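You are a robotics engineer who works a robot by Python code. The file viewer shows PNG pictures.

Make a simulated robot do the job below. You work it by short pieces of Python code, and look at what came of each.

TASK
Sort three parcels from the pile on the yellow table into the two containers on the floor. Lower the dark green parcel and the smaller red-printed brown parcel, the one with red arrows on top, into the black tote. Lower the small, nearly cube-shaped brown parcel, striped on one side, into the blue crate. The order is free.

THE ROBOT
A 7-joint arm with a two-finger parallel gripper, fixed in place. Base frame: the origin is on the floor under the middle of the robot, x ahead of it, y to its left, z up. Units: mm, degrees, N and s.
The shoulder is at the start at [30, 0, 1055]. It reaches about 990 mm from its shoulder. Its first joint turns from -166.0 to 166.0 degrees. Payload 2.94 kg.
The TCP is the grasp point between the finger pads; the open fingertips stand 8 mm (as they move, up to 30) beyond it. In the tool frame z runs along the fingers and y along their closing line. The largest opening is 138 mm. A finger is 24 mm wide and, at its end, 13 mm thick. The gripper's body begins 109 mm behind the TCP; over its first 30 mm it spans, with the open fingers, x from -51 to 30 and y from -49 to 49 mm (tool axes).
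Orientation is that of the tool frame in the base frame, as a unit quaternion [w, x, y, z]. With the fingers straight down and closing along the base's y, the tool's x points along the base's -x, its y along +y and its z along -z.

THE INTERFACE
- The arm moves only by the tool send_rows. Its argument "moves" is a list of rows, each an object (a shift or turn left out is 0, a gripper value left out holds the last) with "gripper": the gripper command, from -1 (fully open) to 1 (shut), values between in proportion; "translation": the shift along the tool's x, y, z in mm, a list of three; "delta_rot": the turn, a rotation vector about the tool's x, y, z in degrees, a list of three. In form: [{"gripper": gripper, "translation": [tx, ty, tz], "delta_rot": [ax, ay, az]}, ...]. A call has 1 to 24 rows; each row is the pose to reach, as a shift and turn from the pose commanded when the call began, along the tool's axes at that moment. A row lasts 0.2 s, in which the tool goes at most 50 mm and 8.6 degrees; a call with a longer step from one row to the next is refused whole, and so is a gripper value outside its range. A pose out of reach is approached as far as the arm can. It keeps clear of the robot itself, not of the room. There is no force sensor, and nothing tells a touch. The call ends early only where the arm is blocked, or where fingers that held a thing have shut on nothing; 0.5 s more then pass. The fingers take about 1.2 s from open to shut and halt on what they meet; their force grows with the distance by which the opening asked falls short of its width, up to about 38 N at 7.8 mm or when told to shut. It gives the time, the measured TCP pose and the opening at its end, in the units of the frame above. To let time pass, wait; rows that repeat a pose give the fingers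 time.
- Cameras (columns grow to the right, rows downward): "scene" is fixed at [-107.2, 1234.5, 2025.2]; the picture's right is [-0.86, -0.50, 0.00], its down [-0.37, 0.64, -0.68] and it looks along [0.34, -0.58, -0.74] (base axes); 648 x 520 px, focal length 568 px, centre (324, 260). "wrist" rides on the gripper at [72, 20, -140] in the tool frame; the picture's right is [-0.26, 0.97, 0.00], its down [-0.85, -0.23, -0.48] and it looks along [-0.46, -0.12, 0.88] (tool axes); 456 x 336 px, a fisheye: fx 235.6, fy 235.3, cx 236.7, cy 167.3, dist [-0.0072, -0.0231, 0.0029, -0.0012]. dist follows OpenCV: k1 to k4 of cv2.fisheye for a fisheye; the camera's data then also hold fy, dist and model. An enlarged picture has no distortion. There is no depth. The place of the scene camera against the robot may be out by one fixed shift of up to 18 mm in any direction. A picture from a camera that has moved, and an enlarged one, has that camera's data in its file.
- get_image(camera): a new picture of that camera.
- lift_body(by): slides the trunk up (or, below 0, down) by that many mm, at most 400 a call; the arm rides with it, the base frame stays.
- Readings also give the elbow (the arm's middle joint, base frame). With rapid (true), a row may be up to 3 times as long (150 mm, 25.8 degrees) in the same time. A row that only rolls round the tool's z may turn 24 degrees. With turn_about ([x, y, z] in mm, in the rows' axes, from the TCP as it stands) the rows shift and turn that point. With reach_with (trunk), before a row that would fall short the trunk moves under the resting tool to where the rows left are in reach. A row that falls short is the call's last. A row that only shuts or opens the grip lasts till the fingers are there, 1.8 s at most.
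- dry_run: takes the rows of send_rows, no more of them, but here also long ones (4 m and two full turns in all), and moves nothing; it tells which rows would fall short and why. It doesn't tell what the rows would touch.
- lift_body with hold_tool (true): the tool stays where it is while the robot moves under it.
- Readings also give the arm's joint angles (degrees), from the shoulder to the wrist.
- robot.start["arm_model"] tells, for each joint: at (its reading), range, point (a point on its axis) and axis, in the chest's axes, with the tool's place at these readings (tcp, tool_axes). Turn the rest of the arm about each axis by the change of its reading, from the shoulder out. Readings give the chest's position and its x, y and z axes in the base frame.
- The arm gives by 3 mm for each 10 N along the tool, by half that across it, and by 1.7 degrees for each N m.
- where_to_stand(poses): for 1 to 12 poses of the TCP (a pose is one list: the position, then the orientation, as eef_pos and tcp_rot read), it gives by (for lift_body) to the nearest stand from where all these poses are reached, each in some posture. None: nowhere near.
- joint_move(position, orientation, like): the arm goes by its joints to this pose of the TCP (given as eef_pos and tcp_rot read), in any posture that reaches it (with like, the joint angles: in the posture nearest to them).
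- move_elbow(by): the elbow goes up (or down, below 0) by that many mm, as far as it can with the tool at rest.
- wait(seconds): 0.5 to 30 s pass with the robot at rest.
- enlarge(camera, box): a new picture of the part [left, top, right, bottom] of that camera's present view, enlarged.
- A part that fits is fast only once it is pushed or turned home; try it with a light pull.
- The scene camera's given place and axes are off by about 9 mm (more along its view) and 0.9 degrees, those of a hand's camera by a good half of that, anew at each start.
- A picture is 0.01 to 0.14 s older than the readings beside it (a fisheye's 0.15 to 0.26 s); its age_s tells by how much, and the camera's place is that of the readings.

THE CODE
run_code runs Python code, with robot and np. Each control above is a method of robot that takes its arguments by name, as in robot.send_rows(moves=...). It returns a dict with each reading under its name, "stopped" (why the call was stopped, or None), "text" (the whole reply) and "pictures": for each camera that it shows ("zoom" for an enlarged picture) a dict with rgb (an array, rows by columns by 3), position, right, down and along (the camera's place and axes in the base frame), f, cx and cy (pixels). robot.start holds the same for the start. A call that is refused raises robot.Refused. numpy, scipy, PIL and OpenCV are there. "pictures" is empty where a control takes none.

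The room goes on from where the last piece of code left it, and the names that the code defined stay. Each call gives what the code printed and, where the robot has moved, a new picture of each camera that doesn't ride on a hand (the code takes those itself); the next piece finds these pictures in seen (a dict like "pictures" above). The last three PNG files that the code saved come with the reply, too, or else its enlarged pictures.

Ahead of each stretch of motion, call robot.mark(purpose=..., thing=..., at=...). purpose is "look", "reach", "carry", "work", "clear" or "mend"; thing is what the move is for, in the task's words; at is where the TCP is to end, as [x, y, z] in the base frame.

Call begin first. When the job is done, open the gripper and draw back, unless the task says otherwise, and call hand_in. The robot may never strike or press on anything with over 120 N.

Request:
begin()

```text
The code runs in /workdir/runs/start0.
time_s: 0.0
eef_pos: [503.2, -41.6, 1049.5]
tcp_rot: [0.0, 0.0, 1.0, 0.0]
opening: 138.2
joint angles: [2.2, 15.5, -3.5, 91.7, 1.0, 72.7, -5.9]
elbow: [157.8, -5.6, 1392.0]
trunk travel left (down, up): [-276.0, 178.0]
chest position: [-0.8, 0.6, 1056.2]
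chest axes: [[1.0, 0.0002, 0.0], [-0.0002, 1.0, 0.0], [0.0, 0.0, 1.0]]
at 0 s; pictures: scene
```

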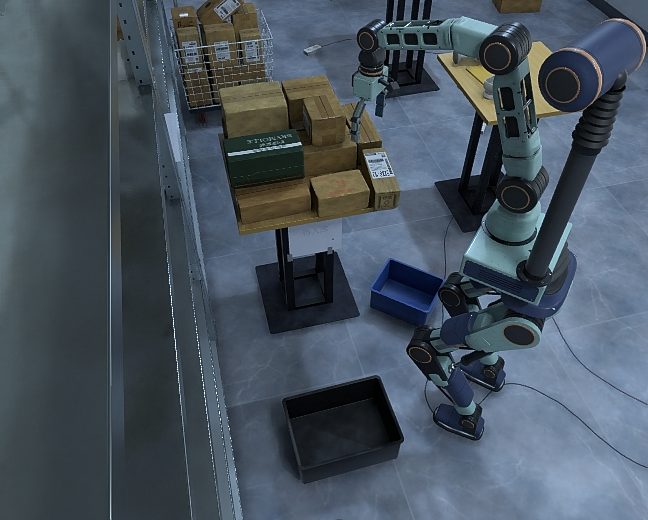

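```python
from PIL import Image
import json
print({k:v for k,v in robot.start.items() if k not in('pictures',)})
s=robot.get_image(camera='scene'); sc0=s['pictures']['scene']
print({k:v for k,v in sc0.items() if k!='rgb'})
z=robot.enlarge(camera='scene',box=[205,60,415,250]); z0=z['pictures']['zoom']
print({k:v for k,v in z0.items() if k!='rgb'}, z0['rgb'].shape)
Image.fromarray(z0['rgb']).save('z0.png')
w=robot.get_image(camera='wrist'); w0=w['pictures']['wrist']
print({k:v for k,v in w0.items() if k!='rgb'})
Image.fromarray(w0['rgb']).resize((912,672),Image.LANCZOS).save('w0.png')
```

```text
{'stopped': None, 'text': 'time_s: 0.0\neef_pos: [503.2, -41.6, 1049.5]\ntcp_rot: [0.0, 0.0, 1.0, 0.0]\nopening: 138.2\njoint angles: [2.2, 15.5, -3.5, 91.7, 1.0, 72.7, -5.9]\nelbow: [157.8, -5.6, 1392.0]\ntrunk travel left (down, up): [-276.0, 178.0]\nchest position: [-0.8, 0.6, 1056.2]\nchest axes: [[1.0, 0.0002, 0.0], [-0.0002, 1.0, 0.0], [0.0, 0.0, 1.0]]', 'time_s': 0.0, 'eef_pos': [503.2, -41.6, 1049.5], 'tcp_rot': [0.0, 0.0, 1.0, 0.0], 'opening': 138.2, 'joint angles': [2.2, 15.5, -3.5, 91.7, 1.0, 72.7, -5.9], 'elbow': [157.8, -5.6, 1392.0], 'trunk travel left (down, up)': [-276.0, 178.0], 'chest position': [-0.8, 0.6, 1056.2], 'chest axes': [[1.0, 0.0002, 0.0], [-0.0002, 1.0, 0.0], [0.0, 0.0, 1.0]], 'arm_model': {'at': [2.15, 15.54, -3.53, 91.75, 1.01, 72.74, -5.86], 'range': [[-164.0, 164.0], [-84.0, 118.0], [-147.0, 147.0], [2.0, 147.0], [-164.0, 164.0], [-115.0, 115.0], [-172.0, 172.0]], 'point': [[30.0, 0.0, -140.0], [30.0, 0.0, 0.0], [58.9, -1.1, 104.1], [159.2, -7.0, 337.7], [275.7, -18.3, 337.1], [501.8, -41.4, 266.5], [501.8, -41.4, 196.5]], 'axis': [[0.0, 0.0, -1.0], [0.0376, 0.9993, 0.0], [0.2677, -0.0101, 0.9635], [0.0967, 0.9952, -0.0165], [0.95, -0.0972, -0.2966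], [0.1019, 0.9948, 0.0003], [0.0001, 0.0003, -1.0]], 'slides': [False, False, False, False, False, False, False], 'tcp': [501.8, -41.4, -5.5], 'tool_axes': [[-1.0, -0.0003, -0.0001], [-0.0003, 1.0, 0.0003], [0.0001, 0.0003, -1.0]]}}
{'position': array([-107.2, 1234.5, 2025.2]), 'right': array([-0.865 , -0.5017,  0.    ]), 'down': array([-0.37  ,  0.6379, -0.6754]), 'along': array([ 0.3388, -0.5842, -0.7375]), 'f': 567.7, 'cx': 324.0, 'cy': 260.0, 'age_s': 0.127}
{'position': array([-107.2, 1234.5, 2025.2]), 'right': array([-0.865 , -0.5017,  0.    ]), 'down': array([-0.37  ,  0.6379, -0.6754]), 'along': array([ 0.3388, -0.5842, -0.7375]), 'f': 1553.7, 'cx': 362.3, 'cy': 547.4, 'age_s': 0.127} (520, 648, 3)
{'position': array([ 430.5,  -22.3, 1191.2]), 'right': array([ 2.614e-01,  9.652e-01, -4.000e-04]), 'down': array([ 0.8494, -0.2298,  0.475 ]), 'along': array([ 0.4584, -0.1245, -0.88  ]), 'f': 235.6, 'cx': 236.7, 'cy': 167.3, 'fy': 235.3, 'dist': array([-0.0072, -0.0231,  0.0029, -0.0012]), 'model': 'fisheye', 'age_s': 0.184}
at 0 s; pictures: z0.png, w0.png
```

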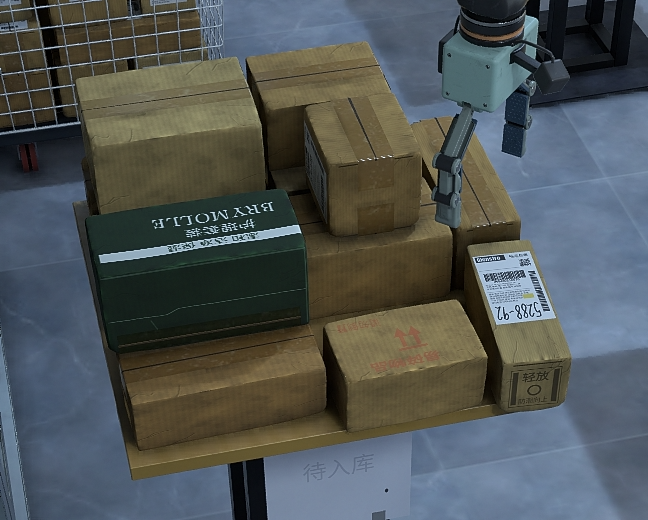

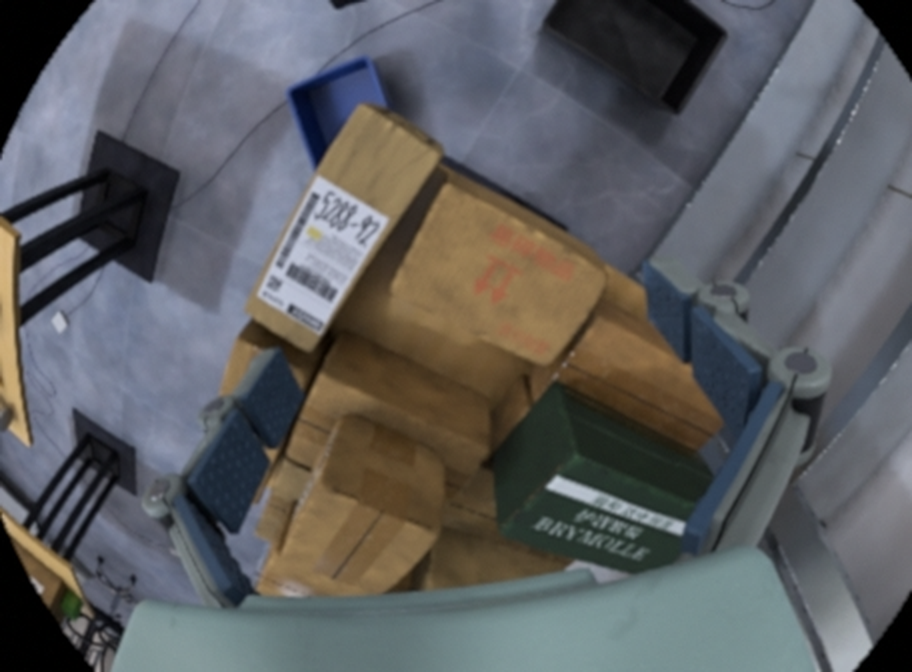

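```python
def enl(cam,box,name,scale=1.5):
    z=robot.enlarge(camera=cam,box=box)['pictures']['zoom']
    im=Image.fromarray(z['rgb'])
    im=im.resize((int(im.width*scale),int(im.height*scale)),Image.LANCZOS); im.save(name)
    z=dict(z); z['scale']=scale
    print(name,z['rgb'].shape,{k:v for k,v in z.items() if k!='rgb'})
    return z
zA=enl('scene',[285,80,385,160],'zA.png')
zB=enl('scene',[215,115,320,199],'zB.png')
zC=enl('scene',[298,140,408,228],'zC.png')
```

```text
zA.png (520, 648, 3) {'position': array([-107.2, 1234.5, 2025.2]), 'right': array([-0.865 , -0.5017,  0.    ]), 'down': array([-0.37  ,  0.6379, -0.6754]), 'along': array([ 0.3388, -0.5842, -0.7375]), 'f': 3678.6, 'cx': 252.7, 'cy': 1167.2, 'age_s': 0.127, 'scale': 1.5}
zB.png (520, 648, 3) {'position': array([-107.2, 1234.5, 2025.2]), 'right': array([-0.865 , -0.5017,  0.    ]), 'down': array([-0.37  ,  0.6379, -0.6754]), 'along': array([ 0.3388, -0.5842, -0.7375]), 'f': 3503.4, 'cx': 672.7, 'cy': 895.7, 'age_s': 0.127, 'scale': 1.5}
zC.png (520, 648, 3) {'position': array([-107.2, 1234.5, 2025.2]), 'right': array([-0.865 , -0.5017,  0.    ]), 'down': array([-0.37  ,  0.6379, -0.6754]), 'along': array([ 0.3388, -0.5842, -0.7375]), 'f': 3344.2, 'cx': 153.2, 'cy': 707.7, 'age_s': 0.127, 'scale': 1.5}
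at 0 s; pictures: zA.png, zB.png, zC.png
```

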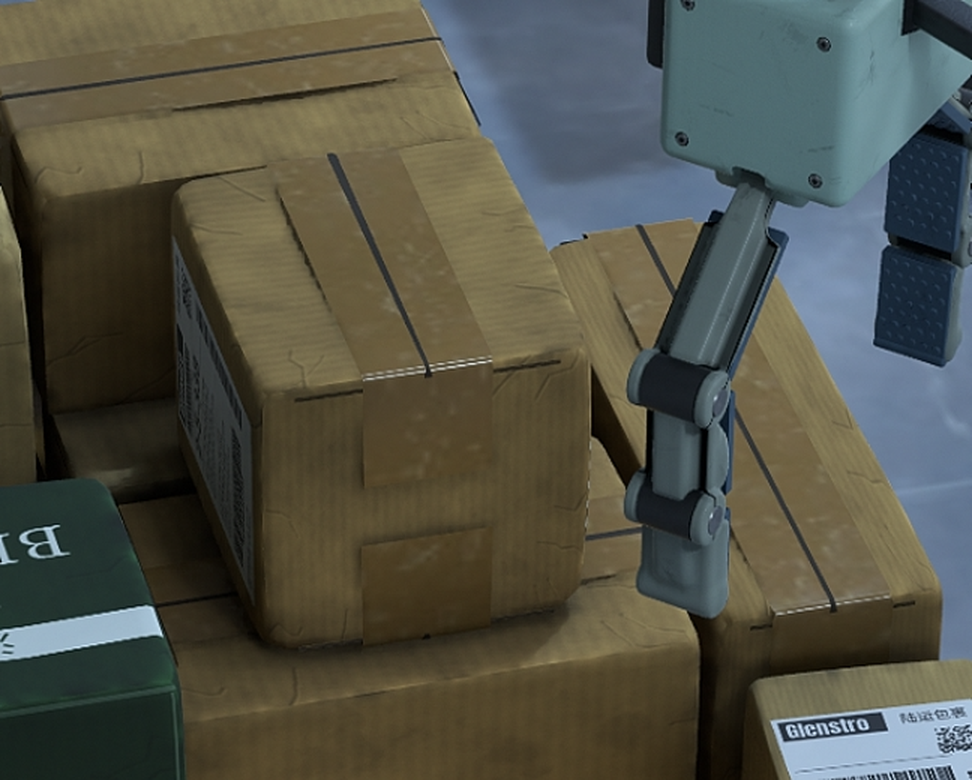

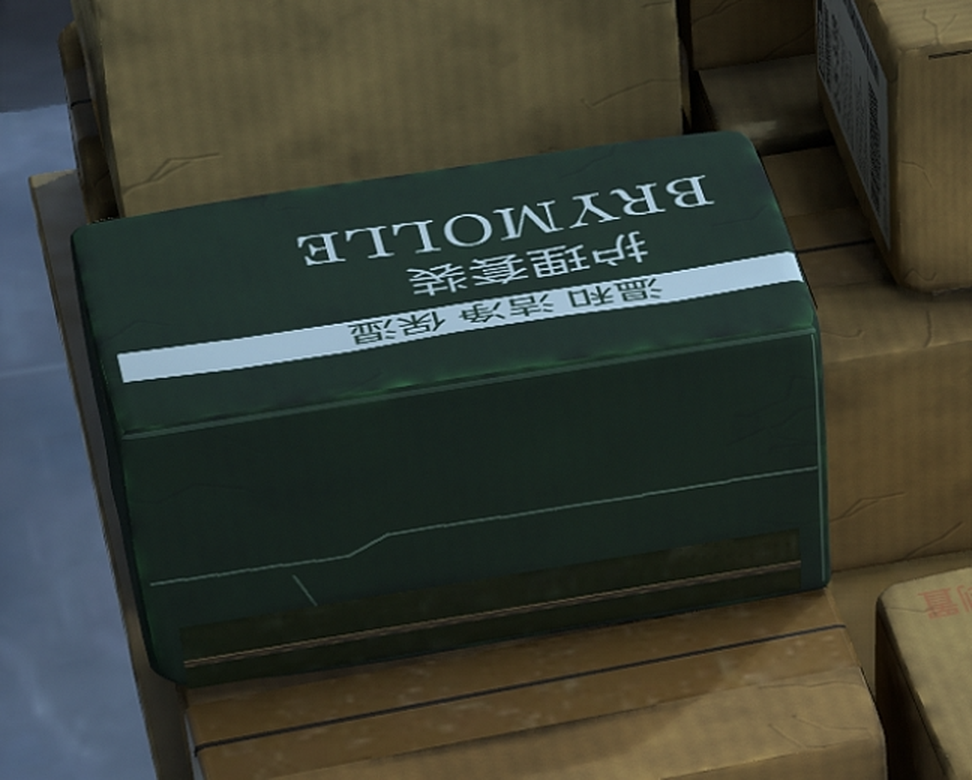

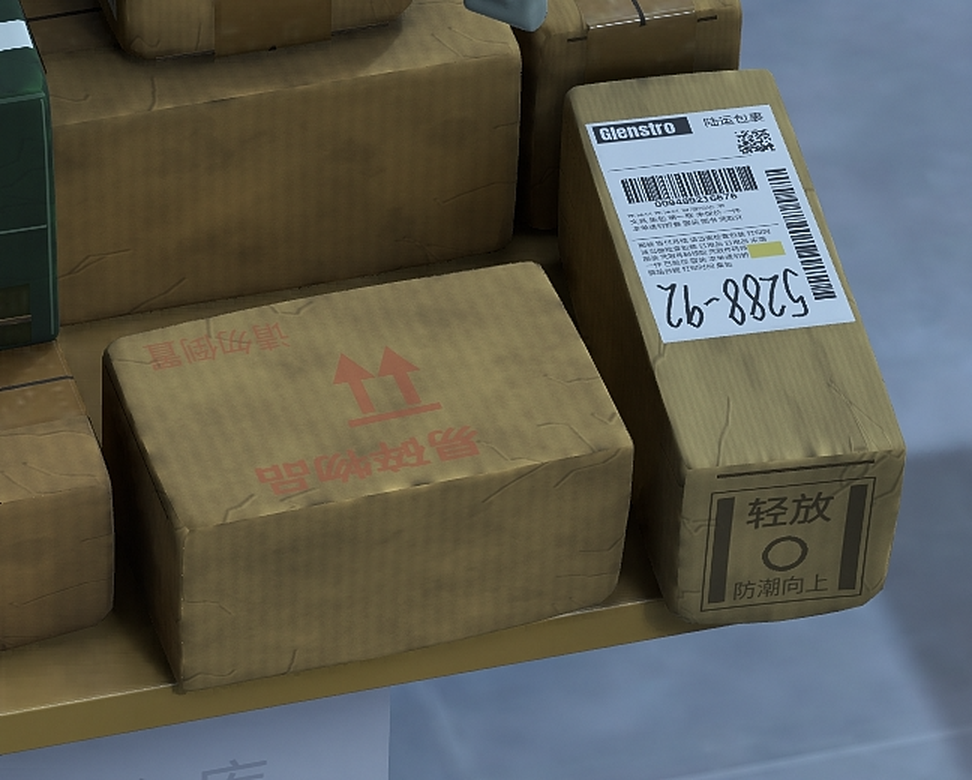

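```python
wA=enl('wrist',[110,180,250,310],'wA.png')
wB=enl('wrist',[230,175,370,305],'wB.png')
wC=enl('wrist',[170,70,330,210],'wC.png')
```

```text
wA.png (456, 456, 3) {'position': array([ 430.5,  -22.3, 1191.2]), 'right': array([ 2.614e-01,  9.652e-01, -4.000e-04]), 'down': array([ 0.8494, -0.2298,  0.475 ]), 'along': array([ 0.4584, -0.1245, -0.88  ]), 'f': 584.9, 'cx': 417.8, 'cy': -23.7, 'age_s': 0.184, 'scale': 1.5}
wB.png (456, 456, 3) {'position': array([ 430.5,  -22.3, 1191.2]), 'right': array([ 2.614e-01,  9.652e-01, -4.000e-04]), 'down': array([ 0.8494, -0.2298,  0.475 ]), 'along': array([ 0.4584, -0.1245, -0.88  ]), 'f': 579.3, 'cx': 18.7, 'cy': -7.7, 'age_s': 0.184, 'scale': 1.5}
wC.png (456, 456, 3) {'position': array([ 430.5,  -22.3, 1191.2]), 'right': array([ 2.614e-01,  9.652e-01, -4.000e-04]), 'down': array([ 0.8494, -0.2298,  0.475 ]), 'along': array([ 0.4584, -0.1245, -0.88  ]), 'f': 600.7, 'cx': 186.5, 'cy': 310.0, 'age_s': 0.184, 'scale': 1.5}
at 0 s; pictures: wA.png, wB.png, wC.png
```

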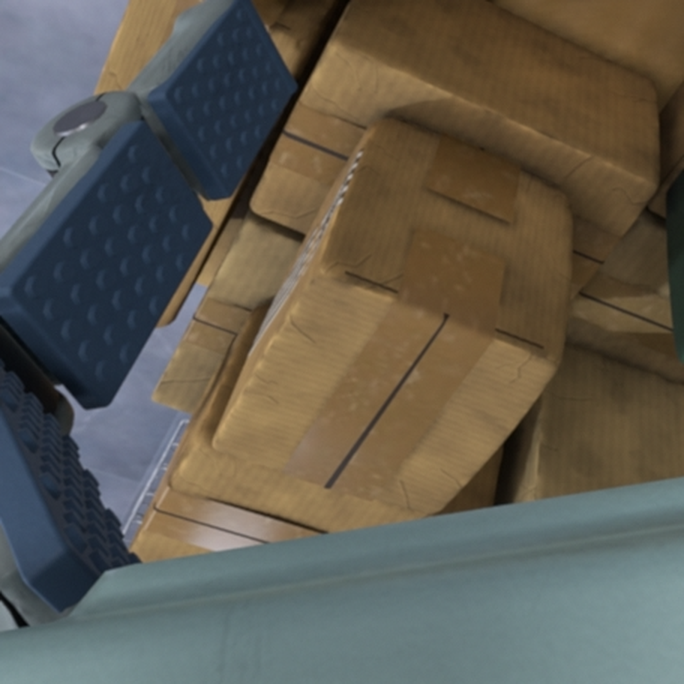

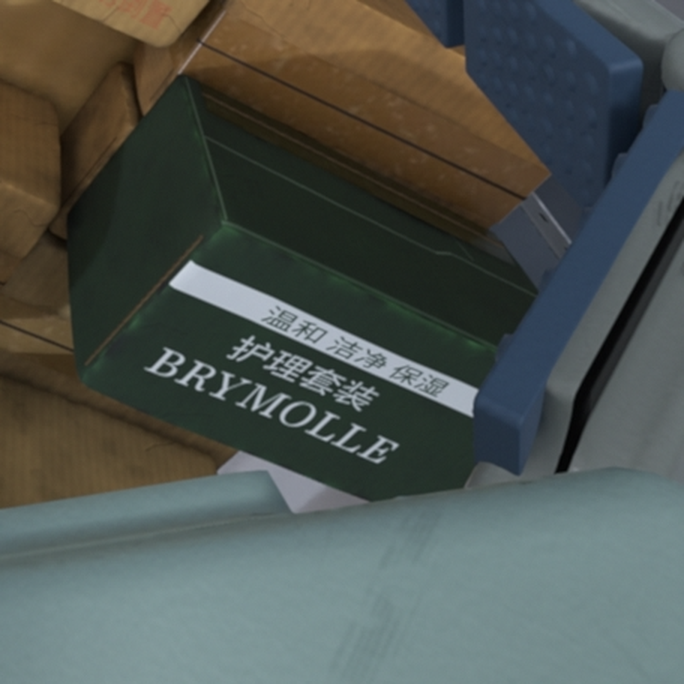

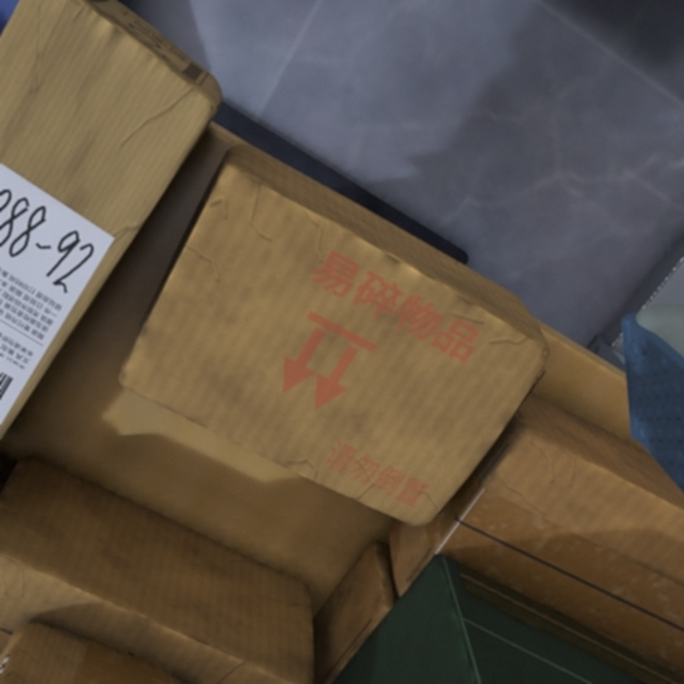

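```python
def ray(c,u,v):
    s=c.get('scale',1.0)
    u=(u+0.5)/s-0.5; v=(v+0.5)/s-0.5
    if c.get('model')=='fisheye':
        import cv2
        K=np.array([[c['f'],0,c['cx']],[0,c['fy'],c['cy']],[0,0,1.]])
        p=cv2.fisheye.undistortPoints(np.array([[[u,v]]],float),K,np.array(c['dist'],float))[0,0]
        x,y=p
    else:
        x=(u-c['cx'])/c['f']; y=(v-c['cy'])/c['f']
    d=np.array(c['along'])+x*np.array(c['right'])+y*np.array(c['down'])
    return np.array(c['position'],float),d/np.linalg.norm(d)
def tri(*obs):
    A=np.zeros((3,3));b=np.zeros(3);R=[]
    for c,u,v in obs:
        o,d=ray(c,u,v);M=np.eye(3)-np.outer(d,d);A+=M;b+=M@o;R.append((o,d))
    p=np.linalg.solve(A,b)
    res=[(np.eye(3)-np.outer(d,d))@(o-p) for o,d in R]
    return p,res
def onz(c,u,v,z):
    o,d=ray(c,u,v);return o+d*(z-o[2])/d[2]
def proj(c,p):
    q=np.array(p,float)-c['position']
    x,y,z=q@c['right'],q@c['down'],q@c['along']
    s=c.get('scale',1.0)
    if c.get('model')=='fisheye':
        r=np.hypot(x,y);th=np.arctan2(r,z);k=c['dist']
        td=th*(1+k[0]*th**2+k[1]*th**4+k[2]*th**6+k[3]*th**8)
        u=c['cx']+c['f']*td*x/r; v=c['cy']+c['fy']*td*y/r
    else:
        u=c['cx']+c['f']*x/z; v=c['cy']+c['f']*y/z
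    return np.array([(u+.5)*s-.5,(v+.5)*s-.5])
np.set_printoptions(precision=1,suppress=True)
M={'cube tape near':((zA,429,374),(wA,446,315)),
'cube tape far':((zA,331,154),(wA,328,487)),
'cube tape lower L':((zA,363,545),(wA,513,222)),
'cube tape lower R':((zA,487,528),(wA,426,186)),
'cube c near +x':((zA,260,395),(wA,558,362)),
'cube c near -x':((zA,585,350),(wA,312,270)),
'cube c far -x':((zA,492,138),(wA,212,447)),
'green stripe a':((zB,795,253),(wB,168,284)),
'green stripe b':((zB,803,279),(wB,190,261)),
'green c near -x':((zB,817,328),(wB,225,221)),
'green c far -x':((zB,745,131),(wB,80,378)),
'green B':((zB,712,205),(wB,163,348)),
'green notch':((zB,388,535),(wB,437,252)),
'green bottom near -x':((zB,829,586),(wB,184,74)),
'red arrow1':((zC,343,352),(wC,318,410)),
'red arrow2':((zC,388,346),(wC,283,394)),
'red bar a':((zC,349,423),(wC,376,348)),
'red bar b':((zC,441,406),(wC,308,315)),
'red c near +x':((zC,185,530),(wC,549,347)),
'red c near -x':((zC,632,447),(wC,228,160)),
'red c far -x':((zC,537,260),(wC,119,381)),
'red c far +x':((zC,104,345),(wC,425,528)),
'label corner':((zC,664,343),(wC,114,238)),
'brown under tape':((zB,843,626),(wB,200,42)),
}
for k,(a,b) in M.items():
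    p,res=tri(a,b);print(k,p,res[0])
```

```text
cube tape near [ 683.  -163.2  959.7] [ 1.3 -0.6  1.7]
cube tape far [ 778.  -258.1  960.2] [ 1.7 -2.5  5. ]
cube tape lower L [ 701.9 -150.   893.7] [ 0.5 -0.1  0.5]
cube tape lower R [ 669.5 -179.7  894.8] [ 0. -0.  0.]
cube c near +x [ 732.5 -134.4  950.7] [ 1.6 -0.9  2.3]
cube c near -x [ 642.9 -199.2  963.1] [ 0.8 -0.3  0.9]
cube c far -x [ 728.9 -286.7  966.7] [ 1.5 -2.4  4.7]
green stripe a [717.6 -39.7 931. ] [ 0.6 -0.2  0.7]
green stripe b [707.3 -28.5 930.8] [ 0.7 -0.2  0.7]
green c near -x [691.3 -11.  928. ] [ 0.3 -0.1  0.3]
green c far -x [768.9 -90.2 930.9] [ 1.8 -0.9  2.5]
green B [757.8 -49.5 930. ] [ 1.  -0.4  1.2]
green notch [804.5  93.2 864. ] [ 0.6 -0.2  0.6]
green bottom near -x [691.7 -10.6 817.2] [-1.9  0.1 -1.4]
red arrow1 [594.1 -50.9 823.4] [-4.3 -0.5 -2. ]
red arrow2 [582.8 -64.3 821.5] [-4.8 -0.7 -2. ]
red bar a [573.9 -19.7 819.9] [-4.1 -0.6 -1.6]
red bar b [550.4 -45.  819.8] [-5.3 -1.1 -1.7]
red c near +x [598.3  55.  812.7] [-2.4 -0.3 -1.1]
red c near -x [480.3 -61.1 816.6] [-6.  -2.1 -0.7]
red c far -x [ 556.2 -131.9  825.7] [-5.2 -1.2 -1.5]
red c far +x [674.7 -15.8 817.3] [-2.   0.  -1.3]
label corner [ 495.8 -114.9  821.4] [-7.  -2.4 -0.8]
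brown under tape [678.7   0.9 811.9] [-1.6  0.  -1.1]
at 0 s; pictures: none, as the robot has not moved
```

```python
zT=enl('scene',[270,365,420,490],'zT.png')
zK=enl('scene',[360,245,470,335],'zK.png')
wK=enl('wrist',[125,10,215,100],'wK.png')
```

```text
zT.png (520, 648, 3) {'position': array([-107.2, 1234.5, 2025.2]), 'right': array([-0.9, -0.5,  0. ]), 'down': array([-0.4,  0.6, -0.7]), 'along': array([ 0.3, -0.6, -0.7]), 'f': 2361.5, 'cx': 236.6, 'cy': -436.8, 'age_s': 0.127, 'scale': 1.5}
zK.png (520, 648, 3) {'position': array([-107.2, 1234.5, 2025.2]), 'right': array([-0.9, -0.5,  0. ]), 'down': array([-0.4,  0.6, -0.7]), 'along': array([ 0.3, -0.6, -0.7]), 'f': 3279.9, 'cx': -201.8, 'cy': 86.7, 'age_s': 0.127, 'scale': 1.5}
wK.png (456, 456, 3) {'position': array([ 430.5,  -22.3, 1191.2]), 'right': array([ 0.3,  1. , -0. ]), 'down': array([ 0.8, -0.2,  0.5]), 'along': array([ 0.5, -0.1, -0.9]), 'f': 759.3, 'cx': 505.2, 'cy': 680.1, 'age_s': 0.184, 'scale': 1.5}
at 0 s; pictures: zT.png, zK.png, wK.png
```

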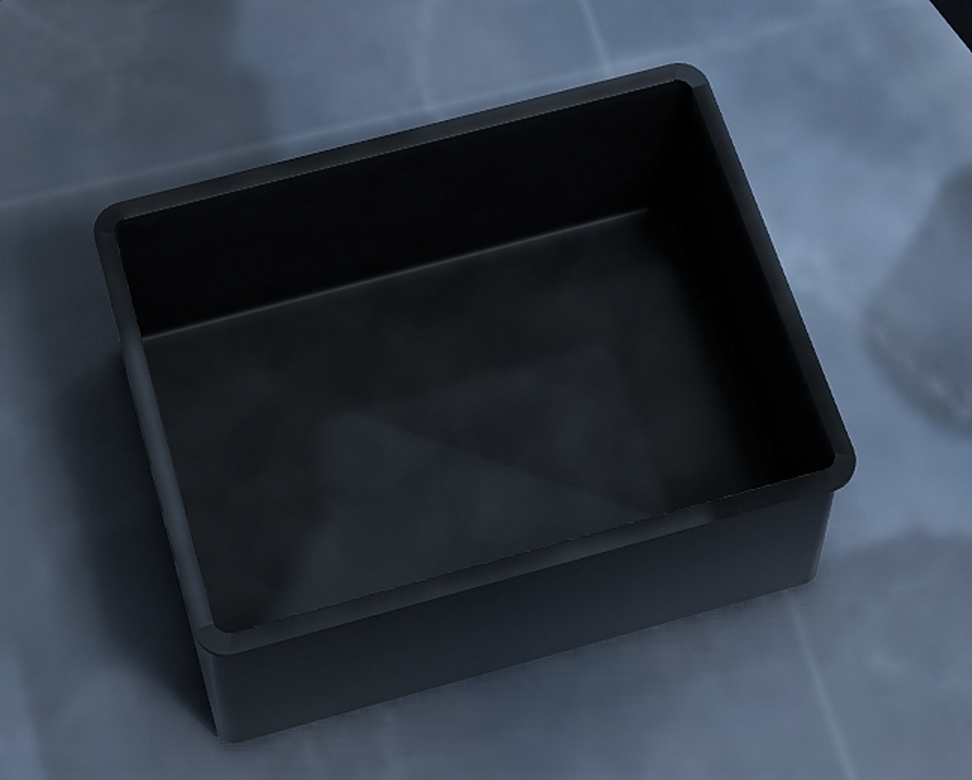

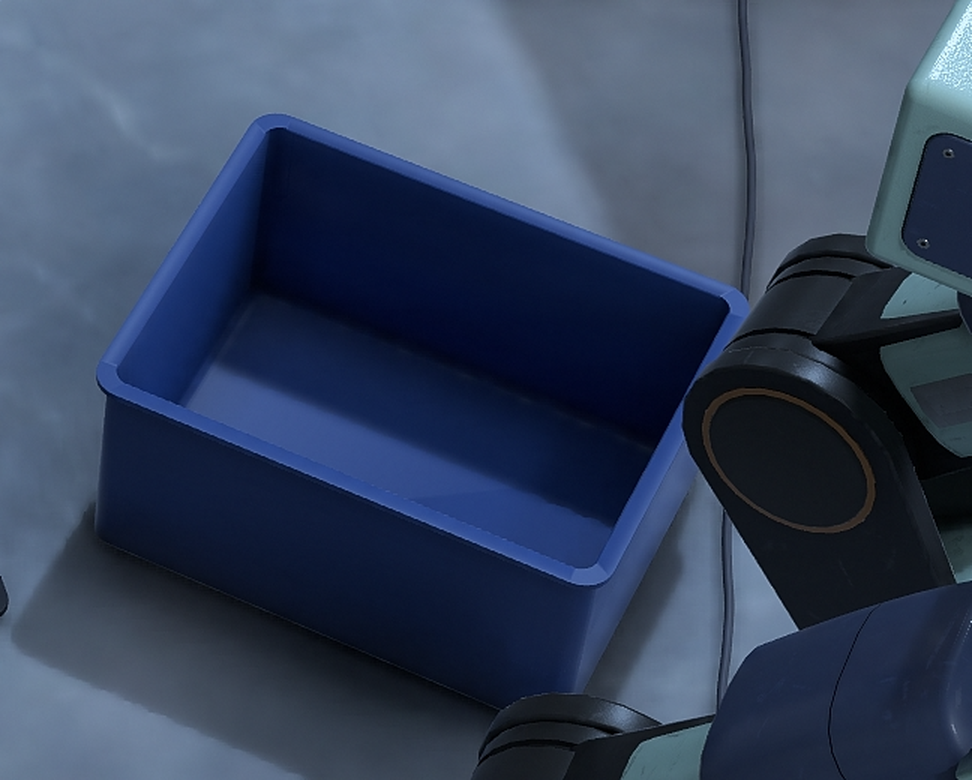

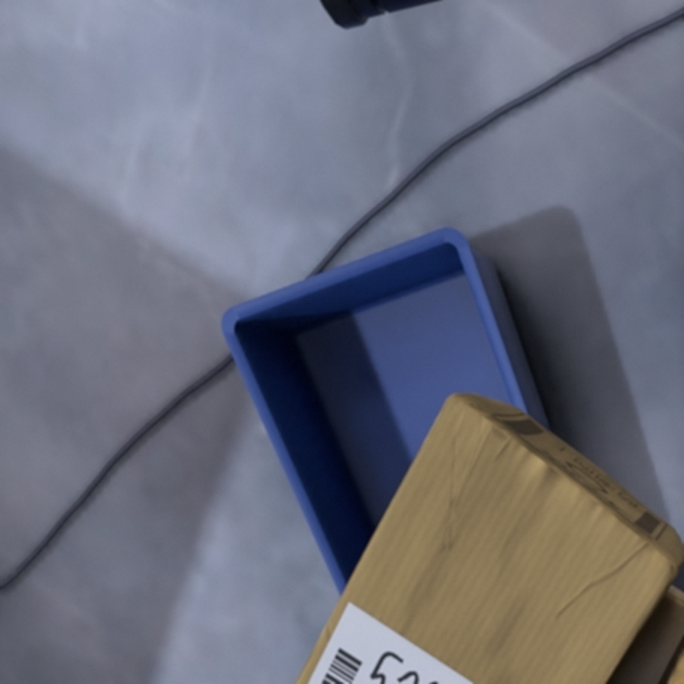

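```python
wT=enl('wrist',[260,0,375,80],'wT.png')
zG=enl('scene',[320,50,430,150],'zG.png')
zR=enl('scene',[370,180,648,460],'zR.png')
```

```text
wT.png (456, 456, 3) {'position': array([ 430.5,  -22.3, 1191.2]), 'right': array([ 0.3,  1. , -0. ]), 'down': array([ 0.8, -0.2,  0.5]), 'along': array([ 0.5, -0.1, -0.9]), 'f': 588.3, 'cx': -61.6, 'cy': 656.1, 'age_s': 0.184, 'scale': 1.5}
zG.png (520, 648, 3) {'position': array([-107.2, 1234.5, 2025.2]), 'right': array([-0.9, -0.5,  0. ]), 'down': array([-0.4,  0.6, -0.7]), 'along': array([ 0.3, -0.6, -0.7]), 'f': 2951.9, 'cx': 58.8, 'cy': 1092.0, 'age_s': 0.127, 'scale': 1.5}
zR.png (520, 648, 3) {'position': array([-107.2, 1234.5, 2025.2]), 'right': array([-0.9, -0.5,  0. ]), 'down': array([-0.4,  0.6, -0.7]), 'along': array([ 0.3, -0.6, -0.7]), 'f': 1054.3, 'cx': 46.3, 'cy': 148.6, 'age_s': 0.127, 'scale': 1.5}
at 0 s; pictures: wT.png, zG.png, zR.png
```

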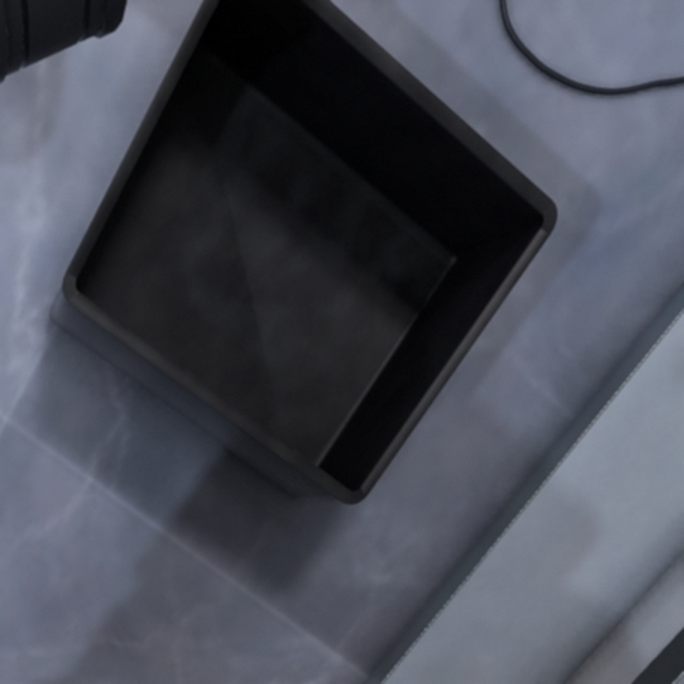

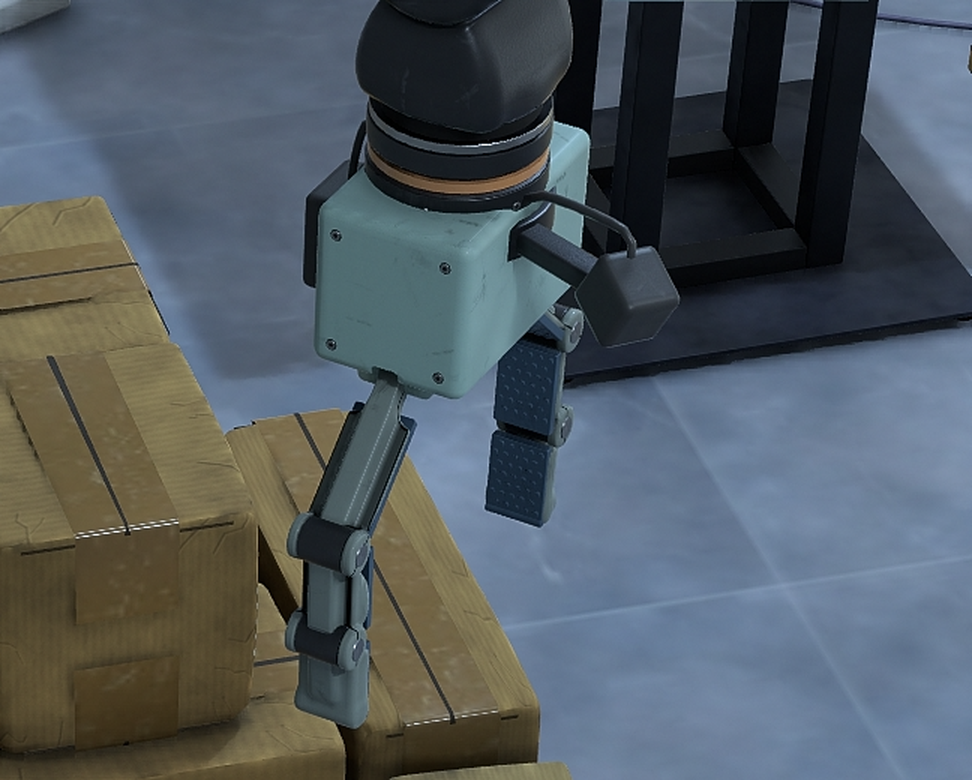

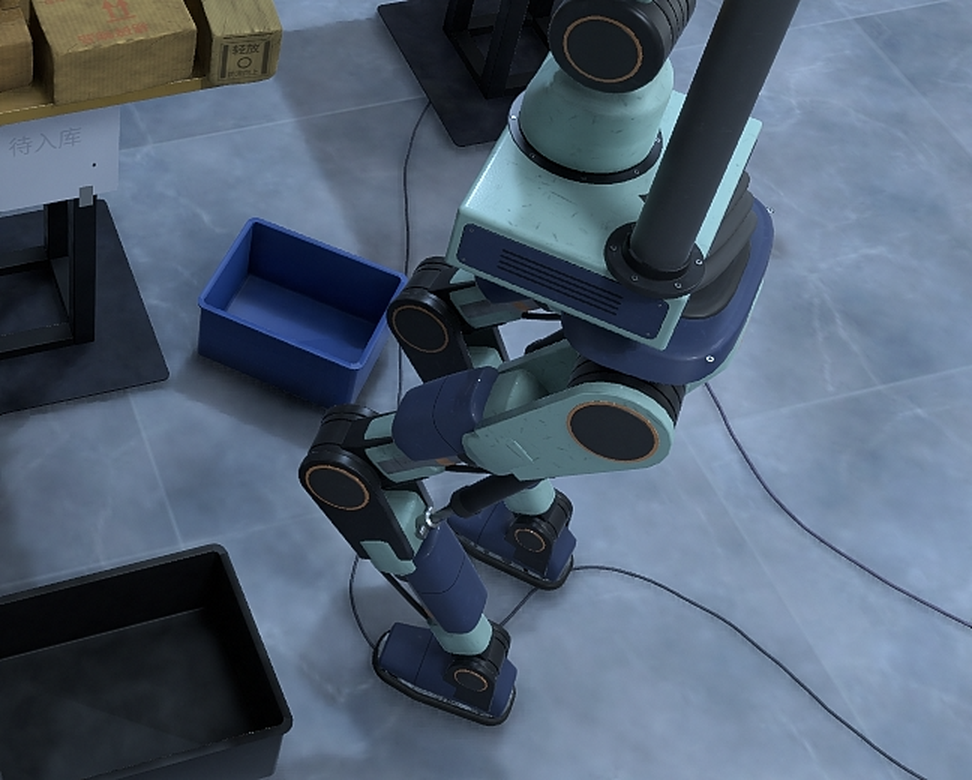

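```python
for p in [(515.2,-110.7,1041.5),(491.2,-110.7,1041.5),(515.2,40.5,1041.5),(491.2,40.5,1041.5),(515.2,27.5,1041.5),(491.2,27.5,1041.5)]:
    print(p,'zA',proj(zA,p),'zG',proj(zG,p),'wA',proj(wA,p),'wB',proj(wB,p),'wC',proj(wC,p))
print('cam',proj(zG,w0['position']))
M2={'tote in A (far,-x)':((zT,690,79),(wT,76,288)),
'tote in B (far,+x)':((zT,116,222),(wT,358,491)),
'tote in C (near,+x)':((zT,217,634),(wT,546,220)),
'crate in a':((zK,597,571),(wK,452,240)),
'crate in b':((zK,731,304),(wK,233,322)),
}
for k,(a,b) in M2.items():
    p,res=tri(a,b);print(k,p,res[0])
for n,c,u,v in [('tote bot near +x',zT,222,743),('tote bot near -x',zT,815,582),('crate bot',zK,96,538),('tote inner bottom',zT,650,210)]:
    print(n,onz(c,u,v,0))
```

```text
(515.2, -110.7, 1041.5) zA [816.7 392.6] zG [439.4 548.1] wA [321.9  66.9] wB [-273.8   89.9] wC [-33.3 570.2]
(491.2, -110.7, 1041.5) zA [885.6 414.7] zG [494.7 565.9] wA [270.  -31.4] wB [-325.2   -7.4] wC [-86.6 469.3]
(515.2, 40.5, 1041.5) zA [584.1 644.9] zG [252.8 750.6] wA [1073.4 -108.6] wB [470.5 -83.9] wC [738.5 390. ]
(491.2, 40.5, 1041.5) zA [655.6 669.5] zG [310.2 770.3] wA [1069.5 -231.8] wB [ 466.6 -205.9] wC [734.5 263.5]
(515.2, 27.5, 1041.5) zA [605.1 622.1] zG [269.7 732.3] wA [1002.   -91.9] wB [399.8 -67.4] wC [665.2 407.1]
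(491.2, 27.5, 1041.5) zA [676.4 646.5] zG [326.8 751.9] wA [ 993.  -212.6] wB [ 390.9 -186.9] wC [656.  283.2]
cam [566.7 373.7]
tote in A (far,-x) [287.  172.9 152.6] [-9.3 -4.1  0.4]
tote in B (far,+x) [530.4 424.4 155.3] [-5.6 -1.5 -1.2]
tote in C (near,+x) [353.4 600.6 145.8] [-5.7 -1.9 -0.7]
crate in a [ 251.1 -226.9  131.7] [-8.7 -5.1  2.4]
crate in b [ 257.5 -415.4  133.5] [-7.3 -5.   3. ]
tote bot near +x [347.2 602.    0. ]
tote bot near -x [ 95.3 346.9   0. ]
crate bot [ 500.5 -225.4    0. ]
tote inner bottom [288.8 179.3  -0. ]
at 0 s; pictures: none, as the robot has not moved
```

```python
wF1=enl('wrist',[95,160,175,240],'wF1.png')
wF2=enl('wrist',[300,115,380,195],'wF2.png')
zF=enl('scene',[335,85,405,148],'zF.png')
```

```text
wF1.png (456, 456, 3) {'position': array([ 430.5,  -22.3, 1191.2]), 'right': array([ 0.3,  1. , -0. ]), 'down': array([ 0.8, -0.2,  0.5]), 'along': array([ 0.5, -0.1, -0.9]), 'f': 1005.7, 'cx': 725.4, 'cy': 59.5, 'age_s': 0.184, 'scale': 1.5}
wF2.png (456, 456, 3) {'position': array([ 430.5,  -22.3, 1191.2]), 'right': array([ 0.3,  1. , -0. ]), 'down': array([ 0.8, -0.2,  0.5]), 'along': array([ 0.5, -0.1, -0.9]), 'f': 1033.0, 'cx': -284.8, 'cy': 292.6, 'age_s': 0.184, 'scale': 1.5}
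zF.png (520, 648, 3) {'position': array([-107.2, 1234.5, 2025.2]), 'right': array([-0.9, -0.5,  0. ]), 'down': array([-0.4,  0.6, -0.7]), 'along': array([ 0.3, -0.6, -0.7]), 'f': 4685.6, 'cx': -55.7, 'cy': 1444.4, 'age_s': 0.127, 'scale': 1.5}
at 0 s; pictures: wF1.png, wF2.png, zF.png
```

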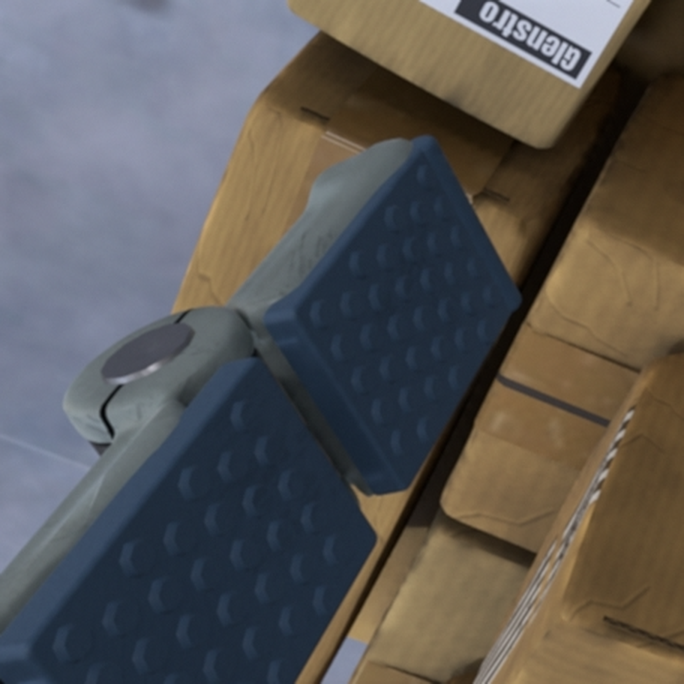

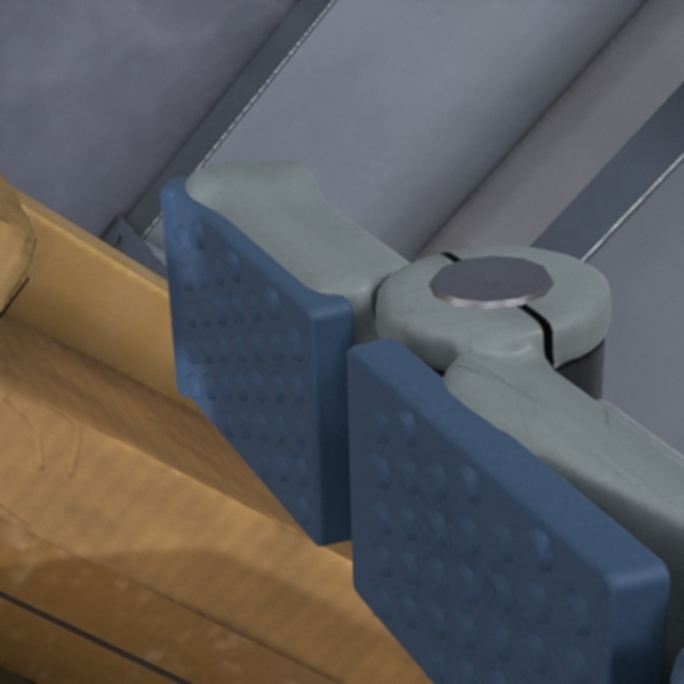

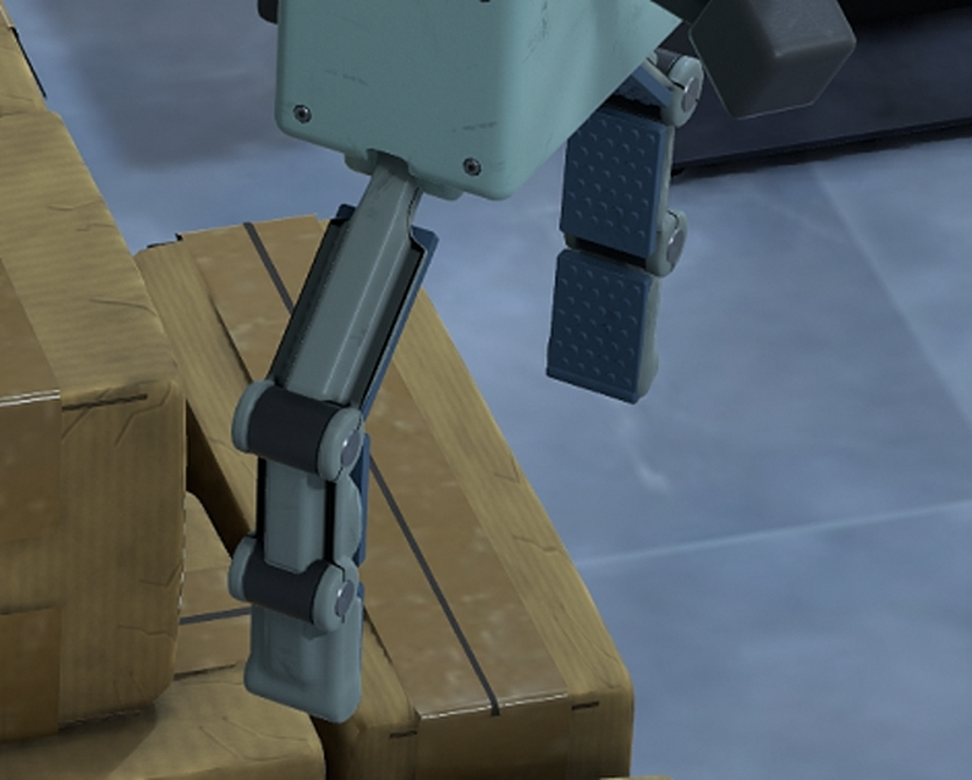

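```python
from scipy.spatial.transform import Rotation as Rot, Slerp
from scipy.optimize import least_squares
def isscene(c): return np.linalg.norm(np.array(c['position'])-np.array([-107.2,1234.5,2025.2]))<1
def corr(c,x):
    c2=dict(c); e=x[:6] if isscene(c) else x[6:12]
    B=np.array([c['right'],c['down'],c['along']]).T
    c2['position']=np.array(c['position'])+B@e[:3]
    B2=B@Rot.from_rotvec(np.radians(e[3:])).as_matrix()
    c2['right'],c2['down'],c2['along']=B2.T
    return c2
OBS={}
for k,v in {**M,**M2}.items():
    sg=1.0 if not(' c ' in k or 'bottom' in k or 'in ' in k) else 3.0
    OBS[k]=dict(o=list(v),s=sg)
OBS['label far +x']=dict(o=[(zC,585,124),(wF1,579,88)],s=1.0)
OBS['back tape']=dict(o=[(zF,567,692),(wF1,325,133)],s=1.5)
KN=[((515.2,-110.7,1041.5),zF,546,375,1.0),((491.2,-110.7,1041.5),zF,636,403,1.0),
((515.2,40.5,1041.5),zF,243,692,2.5),((491.2,40.5,1041.5),zF,340,724,2.5),
((515.2,-110.7,1041.5),wF1,522,300,1.0),((491.2,-110.7,1041.5),wF1,433,135,1.0),
((515.2,27.5,1041.5),wF2,178,391,1.0),((491.2,27.5,1041.5),wF2,162,184,1.0)]
FLOORP=[]
HORIZ=[['red arrow1','red arrow2','red bar a','red bar b'],['green stripe a','green stripe b','green B'],['cube tape near','cube tape far'],
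['tote in A (far,-x)','tote in B (far,+x)','tote in C (near,+x)'],['crate in a','crate in b'],['label corner','label far +x'],['red c near +x','red c near -x','red c far -x','red c far +x']]
def perp(c,u,v,p):
    o,d=ray(c,u,v); e=np.array(p)-o; e=e-d*(e@d)
    a=np.cross(d,c['down']);a/=np.linalg.norm(a);b=np.cross(d,a)
    return np.array([e@a,e@b])
def bundle(x0=None):
    names=list(OBS)
    x0=np.zeros(12) if x0 is None else x0
    P0=np.array([tri(*[(corr(c,x0),u,v) for c,u,v in OBS[k]['o']])[0] for k in names])
    def f(z,show=False):
        x=z[:12];P=z[12:].reshape(-1,3);r=[];cache={}
        def cc(c):
            if id(c) not in cache: cache[id(c)]=corr(c,x)
            return cache[id(c)]
        for k,p in zip(names,P):
            rr=[perp(cc(c),u,v,p) for c,u,v in OBS[k]['o']]
            if show: print(k,p,np.array([np.linalg.norm(a) for a in rr]))
            r+= [a/OBS[k]['s'] for a in rr]
        for p,c,u,v,s in KN:
            a=perp(cc(c),u,v,p); r.append(a/s)
            if show: print('known',p,a)
        for h in HORIZ:
            zz=np.array([P[names.index(k),2] for k in h]); r.append((zz-zz.mean())/1.0)
        r.append(x/np.array([11,11,14,.6,.6,.6,3.5,3.5,5,.35,.35,.35]))
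        return np.concatenate(r)
    s=least_squares(f,np.r_[x0,P0.ravel()])
    f(s.x,True); print('cost',s.cost); print(np.round(s.x[:12],2).tolist())
    cov=np.linalg.inv(s.jac.T@s.jac); print('sd',np.round(np.sqrt(np.diag(cov))[:18],2).tolist())
    return s.x[:12],dict(zip(names,s.x[12:].reshape(-1,3)))
X,PT=bundle()
```

```text
cube tape near [ 709.1 -171.5  929.2] [0.4 0.4]
cube tape far [ 808.9 -271.3  929.7] [0.4 0.4]
cube tape lower L [ 726.3 -155.1  861.9] [0.2 0.2]
cube tape lower R [ 696.5 -191.5  857.4] [0.4 0.4]
cube c near +x [ 755.9 -136.   924.9] [0.1 0.1]
cube c near -x [ 676.1 -222.1  921. ] [0.3 0.3]
cube c far -x [ 763.9 -310.3  930.4] [0.6 0.6]
green stripe a [734.8 -33.  909.9] [0.1 0.1]
green stripe b [723.9 -21.2 910. ] [0.4 0.3]
green c near -x [706.5  -2.5 908. ] [0.3 0.3]
green c far -x [789.2 -86.4 908.5] [0.7 0.7]
green B [775.6 -42.8 909.7] [0.4 0.3]
green notch [816.6 107.  848.1] [0.2 0.2]
green bottom near -x [705.5  -2.1 794.8] [0.5 0.5]
red arrow1 [606.3 -45.4 798.4] [0.6 0.6]
red arrow2 [594.1 -58.9 797.9] [0.7 0.6]
red bar a [583.5 -11.7 798.2] [0.4 0.3]
red bar b [559.6 -38.1 798. ] [0.3 0.2]
red c near +x [606.   67.  795.7] [1.4 1.6]
red c near -x [487.  -54.7 795.8] [1.3 1.1]
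red c far -x [ 569.6 -133.1  795.8] [0.7 0.5]
red c far +x [687.5  -7.2 795.7] [0.6 0.4]
label corner [ 504.  -111.3  798.8] [0.1 0.1]
brown under tape [691.4  10.1 790.2] [0.3 0.3]
tote in A (far,-x) [287.4 185.3 140.2] [2.2 2.2]
tote in B (far,+x) [531.  440.5 140.2] [0.9 0.9]
tote in C (near,+x) [350.9 615.4 140.1] [1.  1.1]
crate in a [ 254.1 -217.1  118.2] [0.7 0.7]
crate in b [ 261.9 -407.2  118.2] [1.1 1.1]
label far +x [ 592.2 -215.1  798.7] [0.2 0.2]
back tape [ 580.  -283.2  815.3] [0.1 0.1]
known (515.2, -110.7, 1041.5) [-0.   0.4]
known (491.2, -110.7, 1041.5) [0.4 0.2]
known (515.2, 40.5, 1041.5) [-1.1 -0.6]
known (491.2, 40.5, 1041.5) [ 0.2 -0.6]
known (515.2, -110.7, 1041.5) [-0.3 -0.1]
known (491.2, -110.7, 1041.5) [-0.2 -0. ]
known (515.2, 27.5, 1041.5) [-0.1  0.5]
known (491.2, 27.5, 1041.5) [0.1 0.5]
cost 7.166790840798782
[-5.11, 2.34, 5.06, -0.39, -0.32, -0.31, 4.48, -4.49, -1.91, 0.07, 0.23, -0.22]
sd [7.24, 7.08, 12.38, 0.24, 0.24, 0.26, 1.01, 0.93, 1.15, 0.26, 0.25, 0.22, 2.86, 2.46, 2.93, 3.83, 3.44, 3.03]
at 0 s; pictures: none, as the robot has not moved
```

```python
C=lambda c:corr(c,X)
def show(n,c,pts,z):
    P=np.array([onz(C(c),u,v,z) for u,v in pts])
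    print(n,'z',z,P[:,:2].round(1).tolist(),'ctr',P.mean(0))
    e=np.roll(P,-1,0)-P
    print('   len',np.linalg.norm(e,axis=1),'ang',np.degrees(np.arctan2(e[:,1],e[:,0])))
    return P
def vert(c,u,v,xy):
    o,d=ray(C(c),u,v); t=((np.array(xy[:2])-o[:2])@d[:2])/(d[:2]@d[:2]); return o+d*t
cube=show('cube',zA,[(260,395),(587,350),(494,136),(172,183)],929)
cubew=show('cube w',wA,[(561,360),(310,266),(208,447),(432,520)],929)
print('cube bottom',vert(zA,262,652,cube[0]),vert(zA,582,608,cube[1]))
green=show('green',zB,[(120,432),(819,326),(747,128),(69,228)],909.5)
print('green bottom',vert(zB,160,692,green[0]),vert(zB,829,588,green[1]))
red=show('red',zC,[(185,532),(635,447),(539,258),(101,342)],797.5)
redw=show('red w',wC,[(552,347),(228,160),(116,383),(425,532)],797.5)
print('red bottom',vert(zC,181,694,red[0]),vert(zC,617,602,red[1]))
lab=show('label box',zC,[(687,472),(906,447),(770,68),(564,87)],798.5)
tote=show('tote inner',zT,[(692,76),(113,221),(216,637),(838,465)],140)
toteo=show('tote outer',zT,[(700,58),(88,209),(202,662),(863,481)],140)
crate=show('crate inner',zK,[(596,575),(733,302),(270,123),(110,378)],118)
crateo=show('crate outer',zK,[(603,591),(755,297),(262,107),(90,384)],118)
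print(onz(C(zT),222,743,0),onz(C(zT),815,582,0),onz(C(zK),96,538,0),onz(C(zT),650,210,0), onz(C(zK),255,290,0))
tab=show('table',z0,[(131,475),(560,396),(470,118),(73,203)],718)
```

```text
cube z 929 [[752.9, -131.0], [669.5, -211.5], [764.5, -312.8], [848.6, -227.4]] ctr [ 758.9 -220.7  929. ]
   len [115.8 138.9 119.9 135.9] ang [-136.   -46.9   45.4  134.8]
cube w z 929 [[749.7, -132.4], [666.8, -216.1], [765.9, -314.5], [850.5, -232.1]] ctr [ 758.2 -223.8  929. ]
   len [117.8 139.7 118.  141.9] ang [-134.7  -44.8   44.2  135.3]
cube bottom [ 753.8 -130.5  821.4] [ 668.5 -212.   820.8]
green z 909.5 [[878.1, 167.2], [705.7, -2.3], [789.7, -88.0], [963.3, 84.0]] ctr [834.2  40.2 909.5]
   len [241.8 120.  244.4 119. ] ang [-135.5  -45.6   44.7  135.7]
green bottom [878.4 167.4 794.4] [705.4  -2.6 793.1]
red z 797.5 [[605.8, 70.0], [486.7, -54.5], [569.2, -133.5], [688.0, -5.6]] ctr [587.4 -30.9 797.5]
   len [172.3 114.3 174.6 111.6] ang [-133.7  -43.7   47.1  137.4]
red w z 797.5 [[603.9, 67.3], [485.6, -54.3], [569.1, -134.0], [688.7, -8.1]] ctr [586.9 -32.3 797.5]
   len [169.6 115.4 173.6 113.4] ang [-134.2  -43.7   46.5  138.4]
red bottom [607.6  71.1 716.4] [488.7 -53.6 719.8]
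label box z 798.5 [[463.3, -50.8], [400.1, -104.3], [545.7, -284.8], [610.8, -232.1]] ctr [ 505.  -168.   798.5]
   len [ 82.8 232.   83.8 233.7] ang [-139.8  -51.1   39.   129.1]
tote inner z 140 [[285.4, 181.7], [533.3, 439.7], [350.5, 618.1], [104.0, 360.1]] ctr [318.3 399.9 140. ]
   len [357.8 255.4 356.8 254.4] ang [  46.2  135.7 -133.7  -44.5]
tote outer z 140 [[286.9, 168.2], [550.1, 440.7], [349.7, 633.4], [88.1, 361.5]] ctr [318.7 400.9 140. ]
   len [378.9 278.  377.4 277.2] ang [  46.   136.1 -133.9  -44.2]
crate inner z 118 [[252.9, -214.8], [262.5, -408.6], [517.7, -399.7], [510.7, -204.7]] ctr [ 385.9 -307.   118. ]
   len [194.  255.3 195.1 258. ] ang [ -87.2    2.    92.1 -177.8]
crate outer z 118 [[246.1, -207.7], [254.2, -417.3], [526.3, -407.7], [517.5, -196.3]] ctr [ 386.  -307.3  118. ]
   len [209.8 272.2 211.7 271.6] ang [ -87.8    2.    92.4 -177.6]
[348.9 622.    0. ] [100.1 366.7   0. ] [ 506.1 -196.     0. ] [293.6 202.3   0. ] [ 509.6 -387.9    0. ]
table z 718 [[789.8, 262.5], [414.1, -118.8], [799.6, -609.2], [1181.6, -133.8]] ctr [ 796.3 -149.8  718. ]
   len [535.4 623.8 609.9 557.3] ang [-134.6  -51.8   51.2  134.7]
at 0 s; pictures: none, as the robot has not moved
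```

```python
import cv2
def projN(c,P):
    q=P-c['position']; x,y,z=q@c['right'],q@c['down'],q@c['along']
    if c.get('model')=='fisheye':
        r=np.hypot(x,y);th=np.arctan2(r,z);k=c['dist']
        td=th*(1+k[0]*th**2+k[1]*th**4+k[2]*th**6+k[3]*th**8)
        return c['cx']+c['f']*td*x/r, c['cy']+c['fy']*td*y/r
    return c['cx']+c['f']*x/z, c['cy']+c['f']*y/z
def rect(c,ctr,half,z,res=1.0,ang=0):
    n=int(2*half/res); g=(np.arange(n)-n/2)*res
    A,B=np.meshgrid(g,-g); ca,sa=np.cos(np.radians(ang)),np.sin(np.radians(ang))
    P=np.stack([ctr[0]+A*ca-B*sa,ctr[1]+A*sa+B*ca,np.full_like(A,z)],-1)
    u,v=projN(C(c),P)
    return cv2.remap(c['rgb'],u.astype('f4'),v.astype('f4'),cv2.INTER_CUBIC)
def zoomat(cam,p,half):
    full=robot.get_image(camera=cam)['pictures'][cam]
    u,v=proj(C(full),p); H,W=full['rgb'].shape[:2]
    box=[int(max(0,u-half)),int(max(0,v-half)),int(min(W,u+half)),int(min(H,v+half))]
    return dict(robot.enlarge(camera=cam,box=box)['pictures']['zoom'])
def norm(im):
    g=cv2.cvtColor(im,cv2.COLOR_RGB2GRAY).astype('f4'); g=np.log(g+10)
    return cv2.GaussianBlur(g,(0,0),2)-cv2.GaussianBlur(g,(0,0),14)
FL=[(430,130),(560,620),(480,-650),(330,-20)]
fl=[(zoomat('scene',(*p,0),55),zoomat('wrist',(*p,0),40)) for p in FL]
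rows=[]
for p,(a,b) in zip(FL,fl):
    rows.append(np.vstack([np.clip(128+1200*norm(rect(c,p,150,0)),0,255).astype('u1') for c in (a,b)]))
Image.fromarray(np.hstack(rows)).save('fl.png')
```

```text
at 0 s; pictures: fl.png
```

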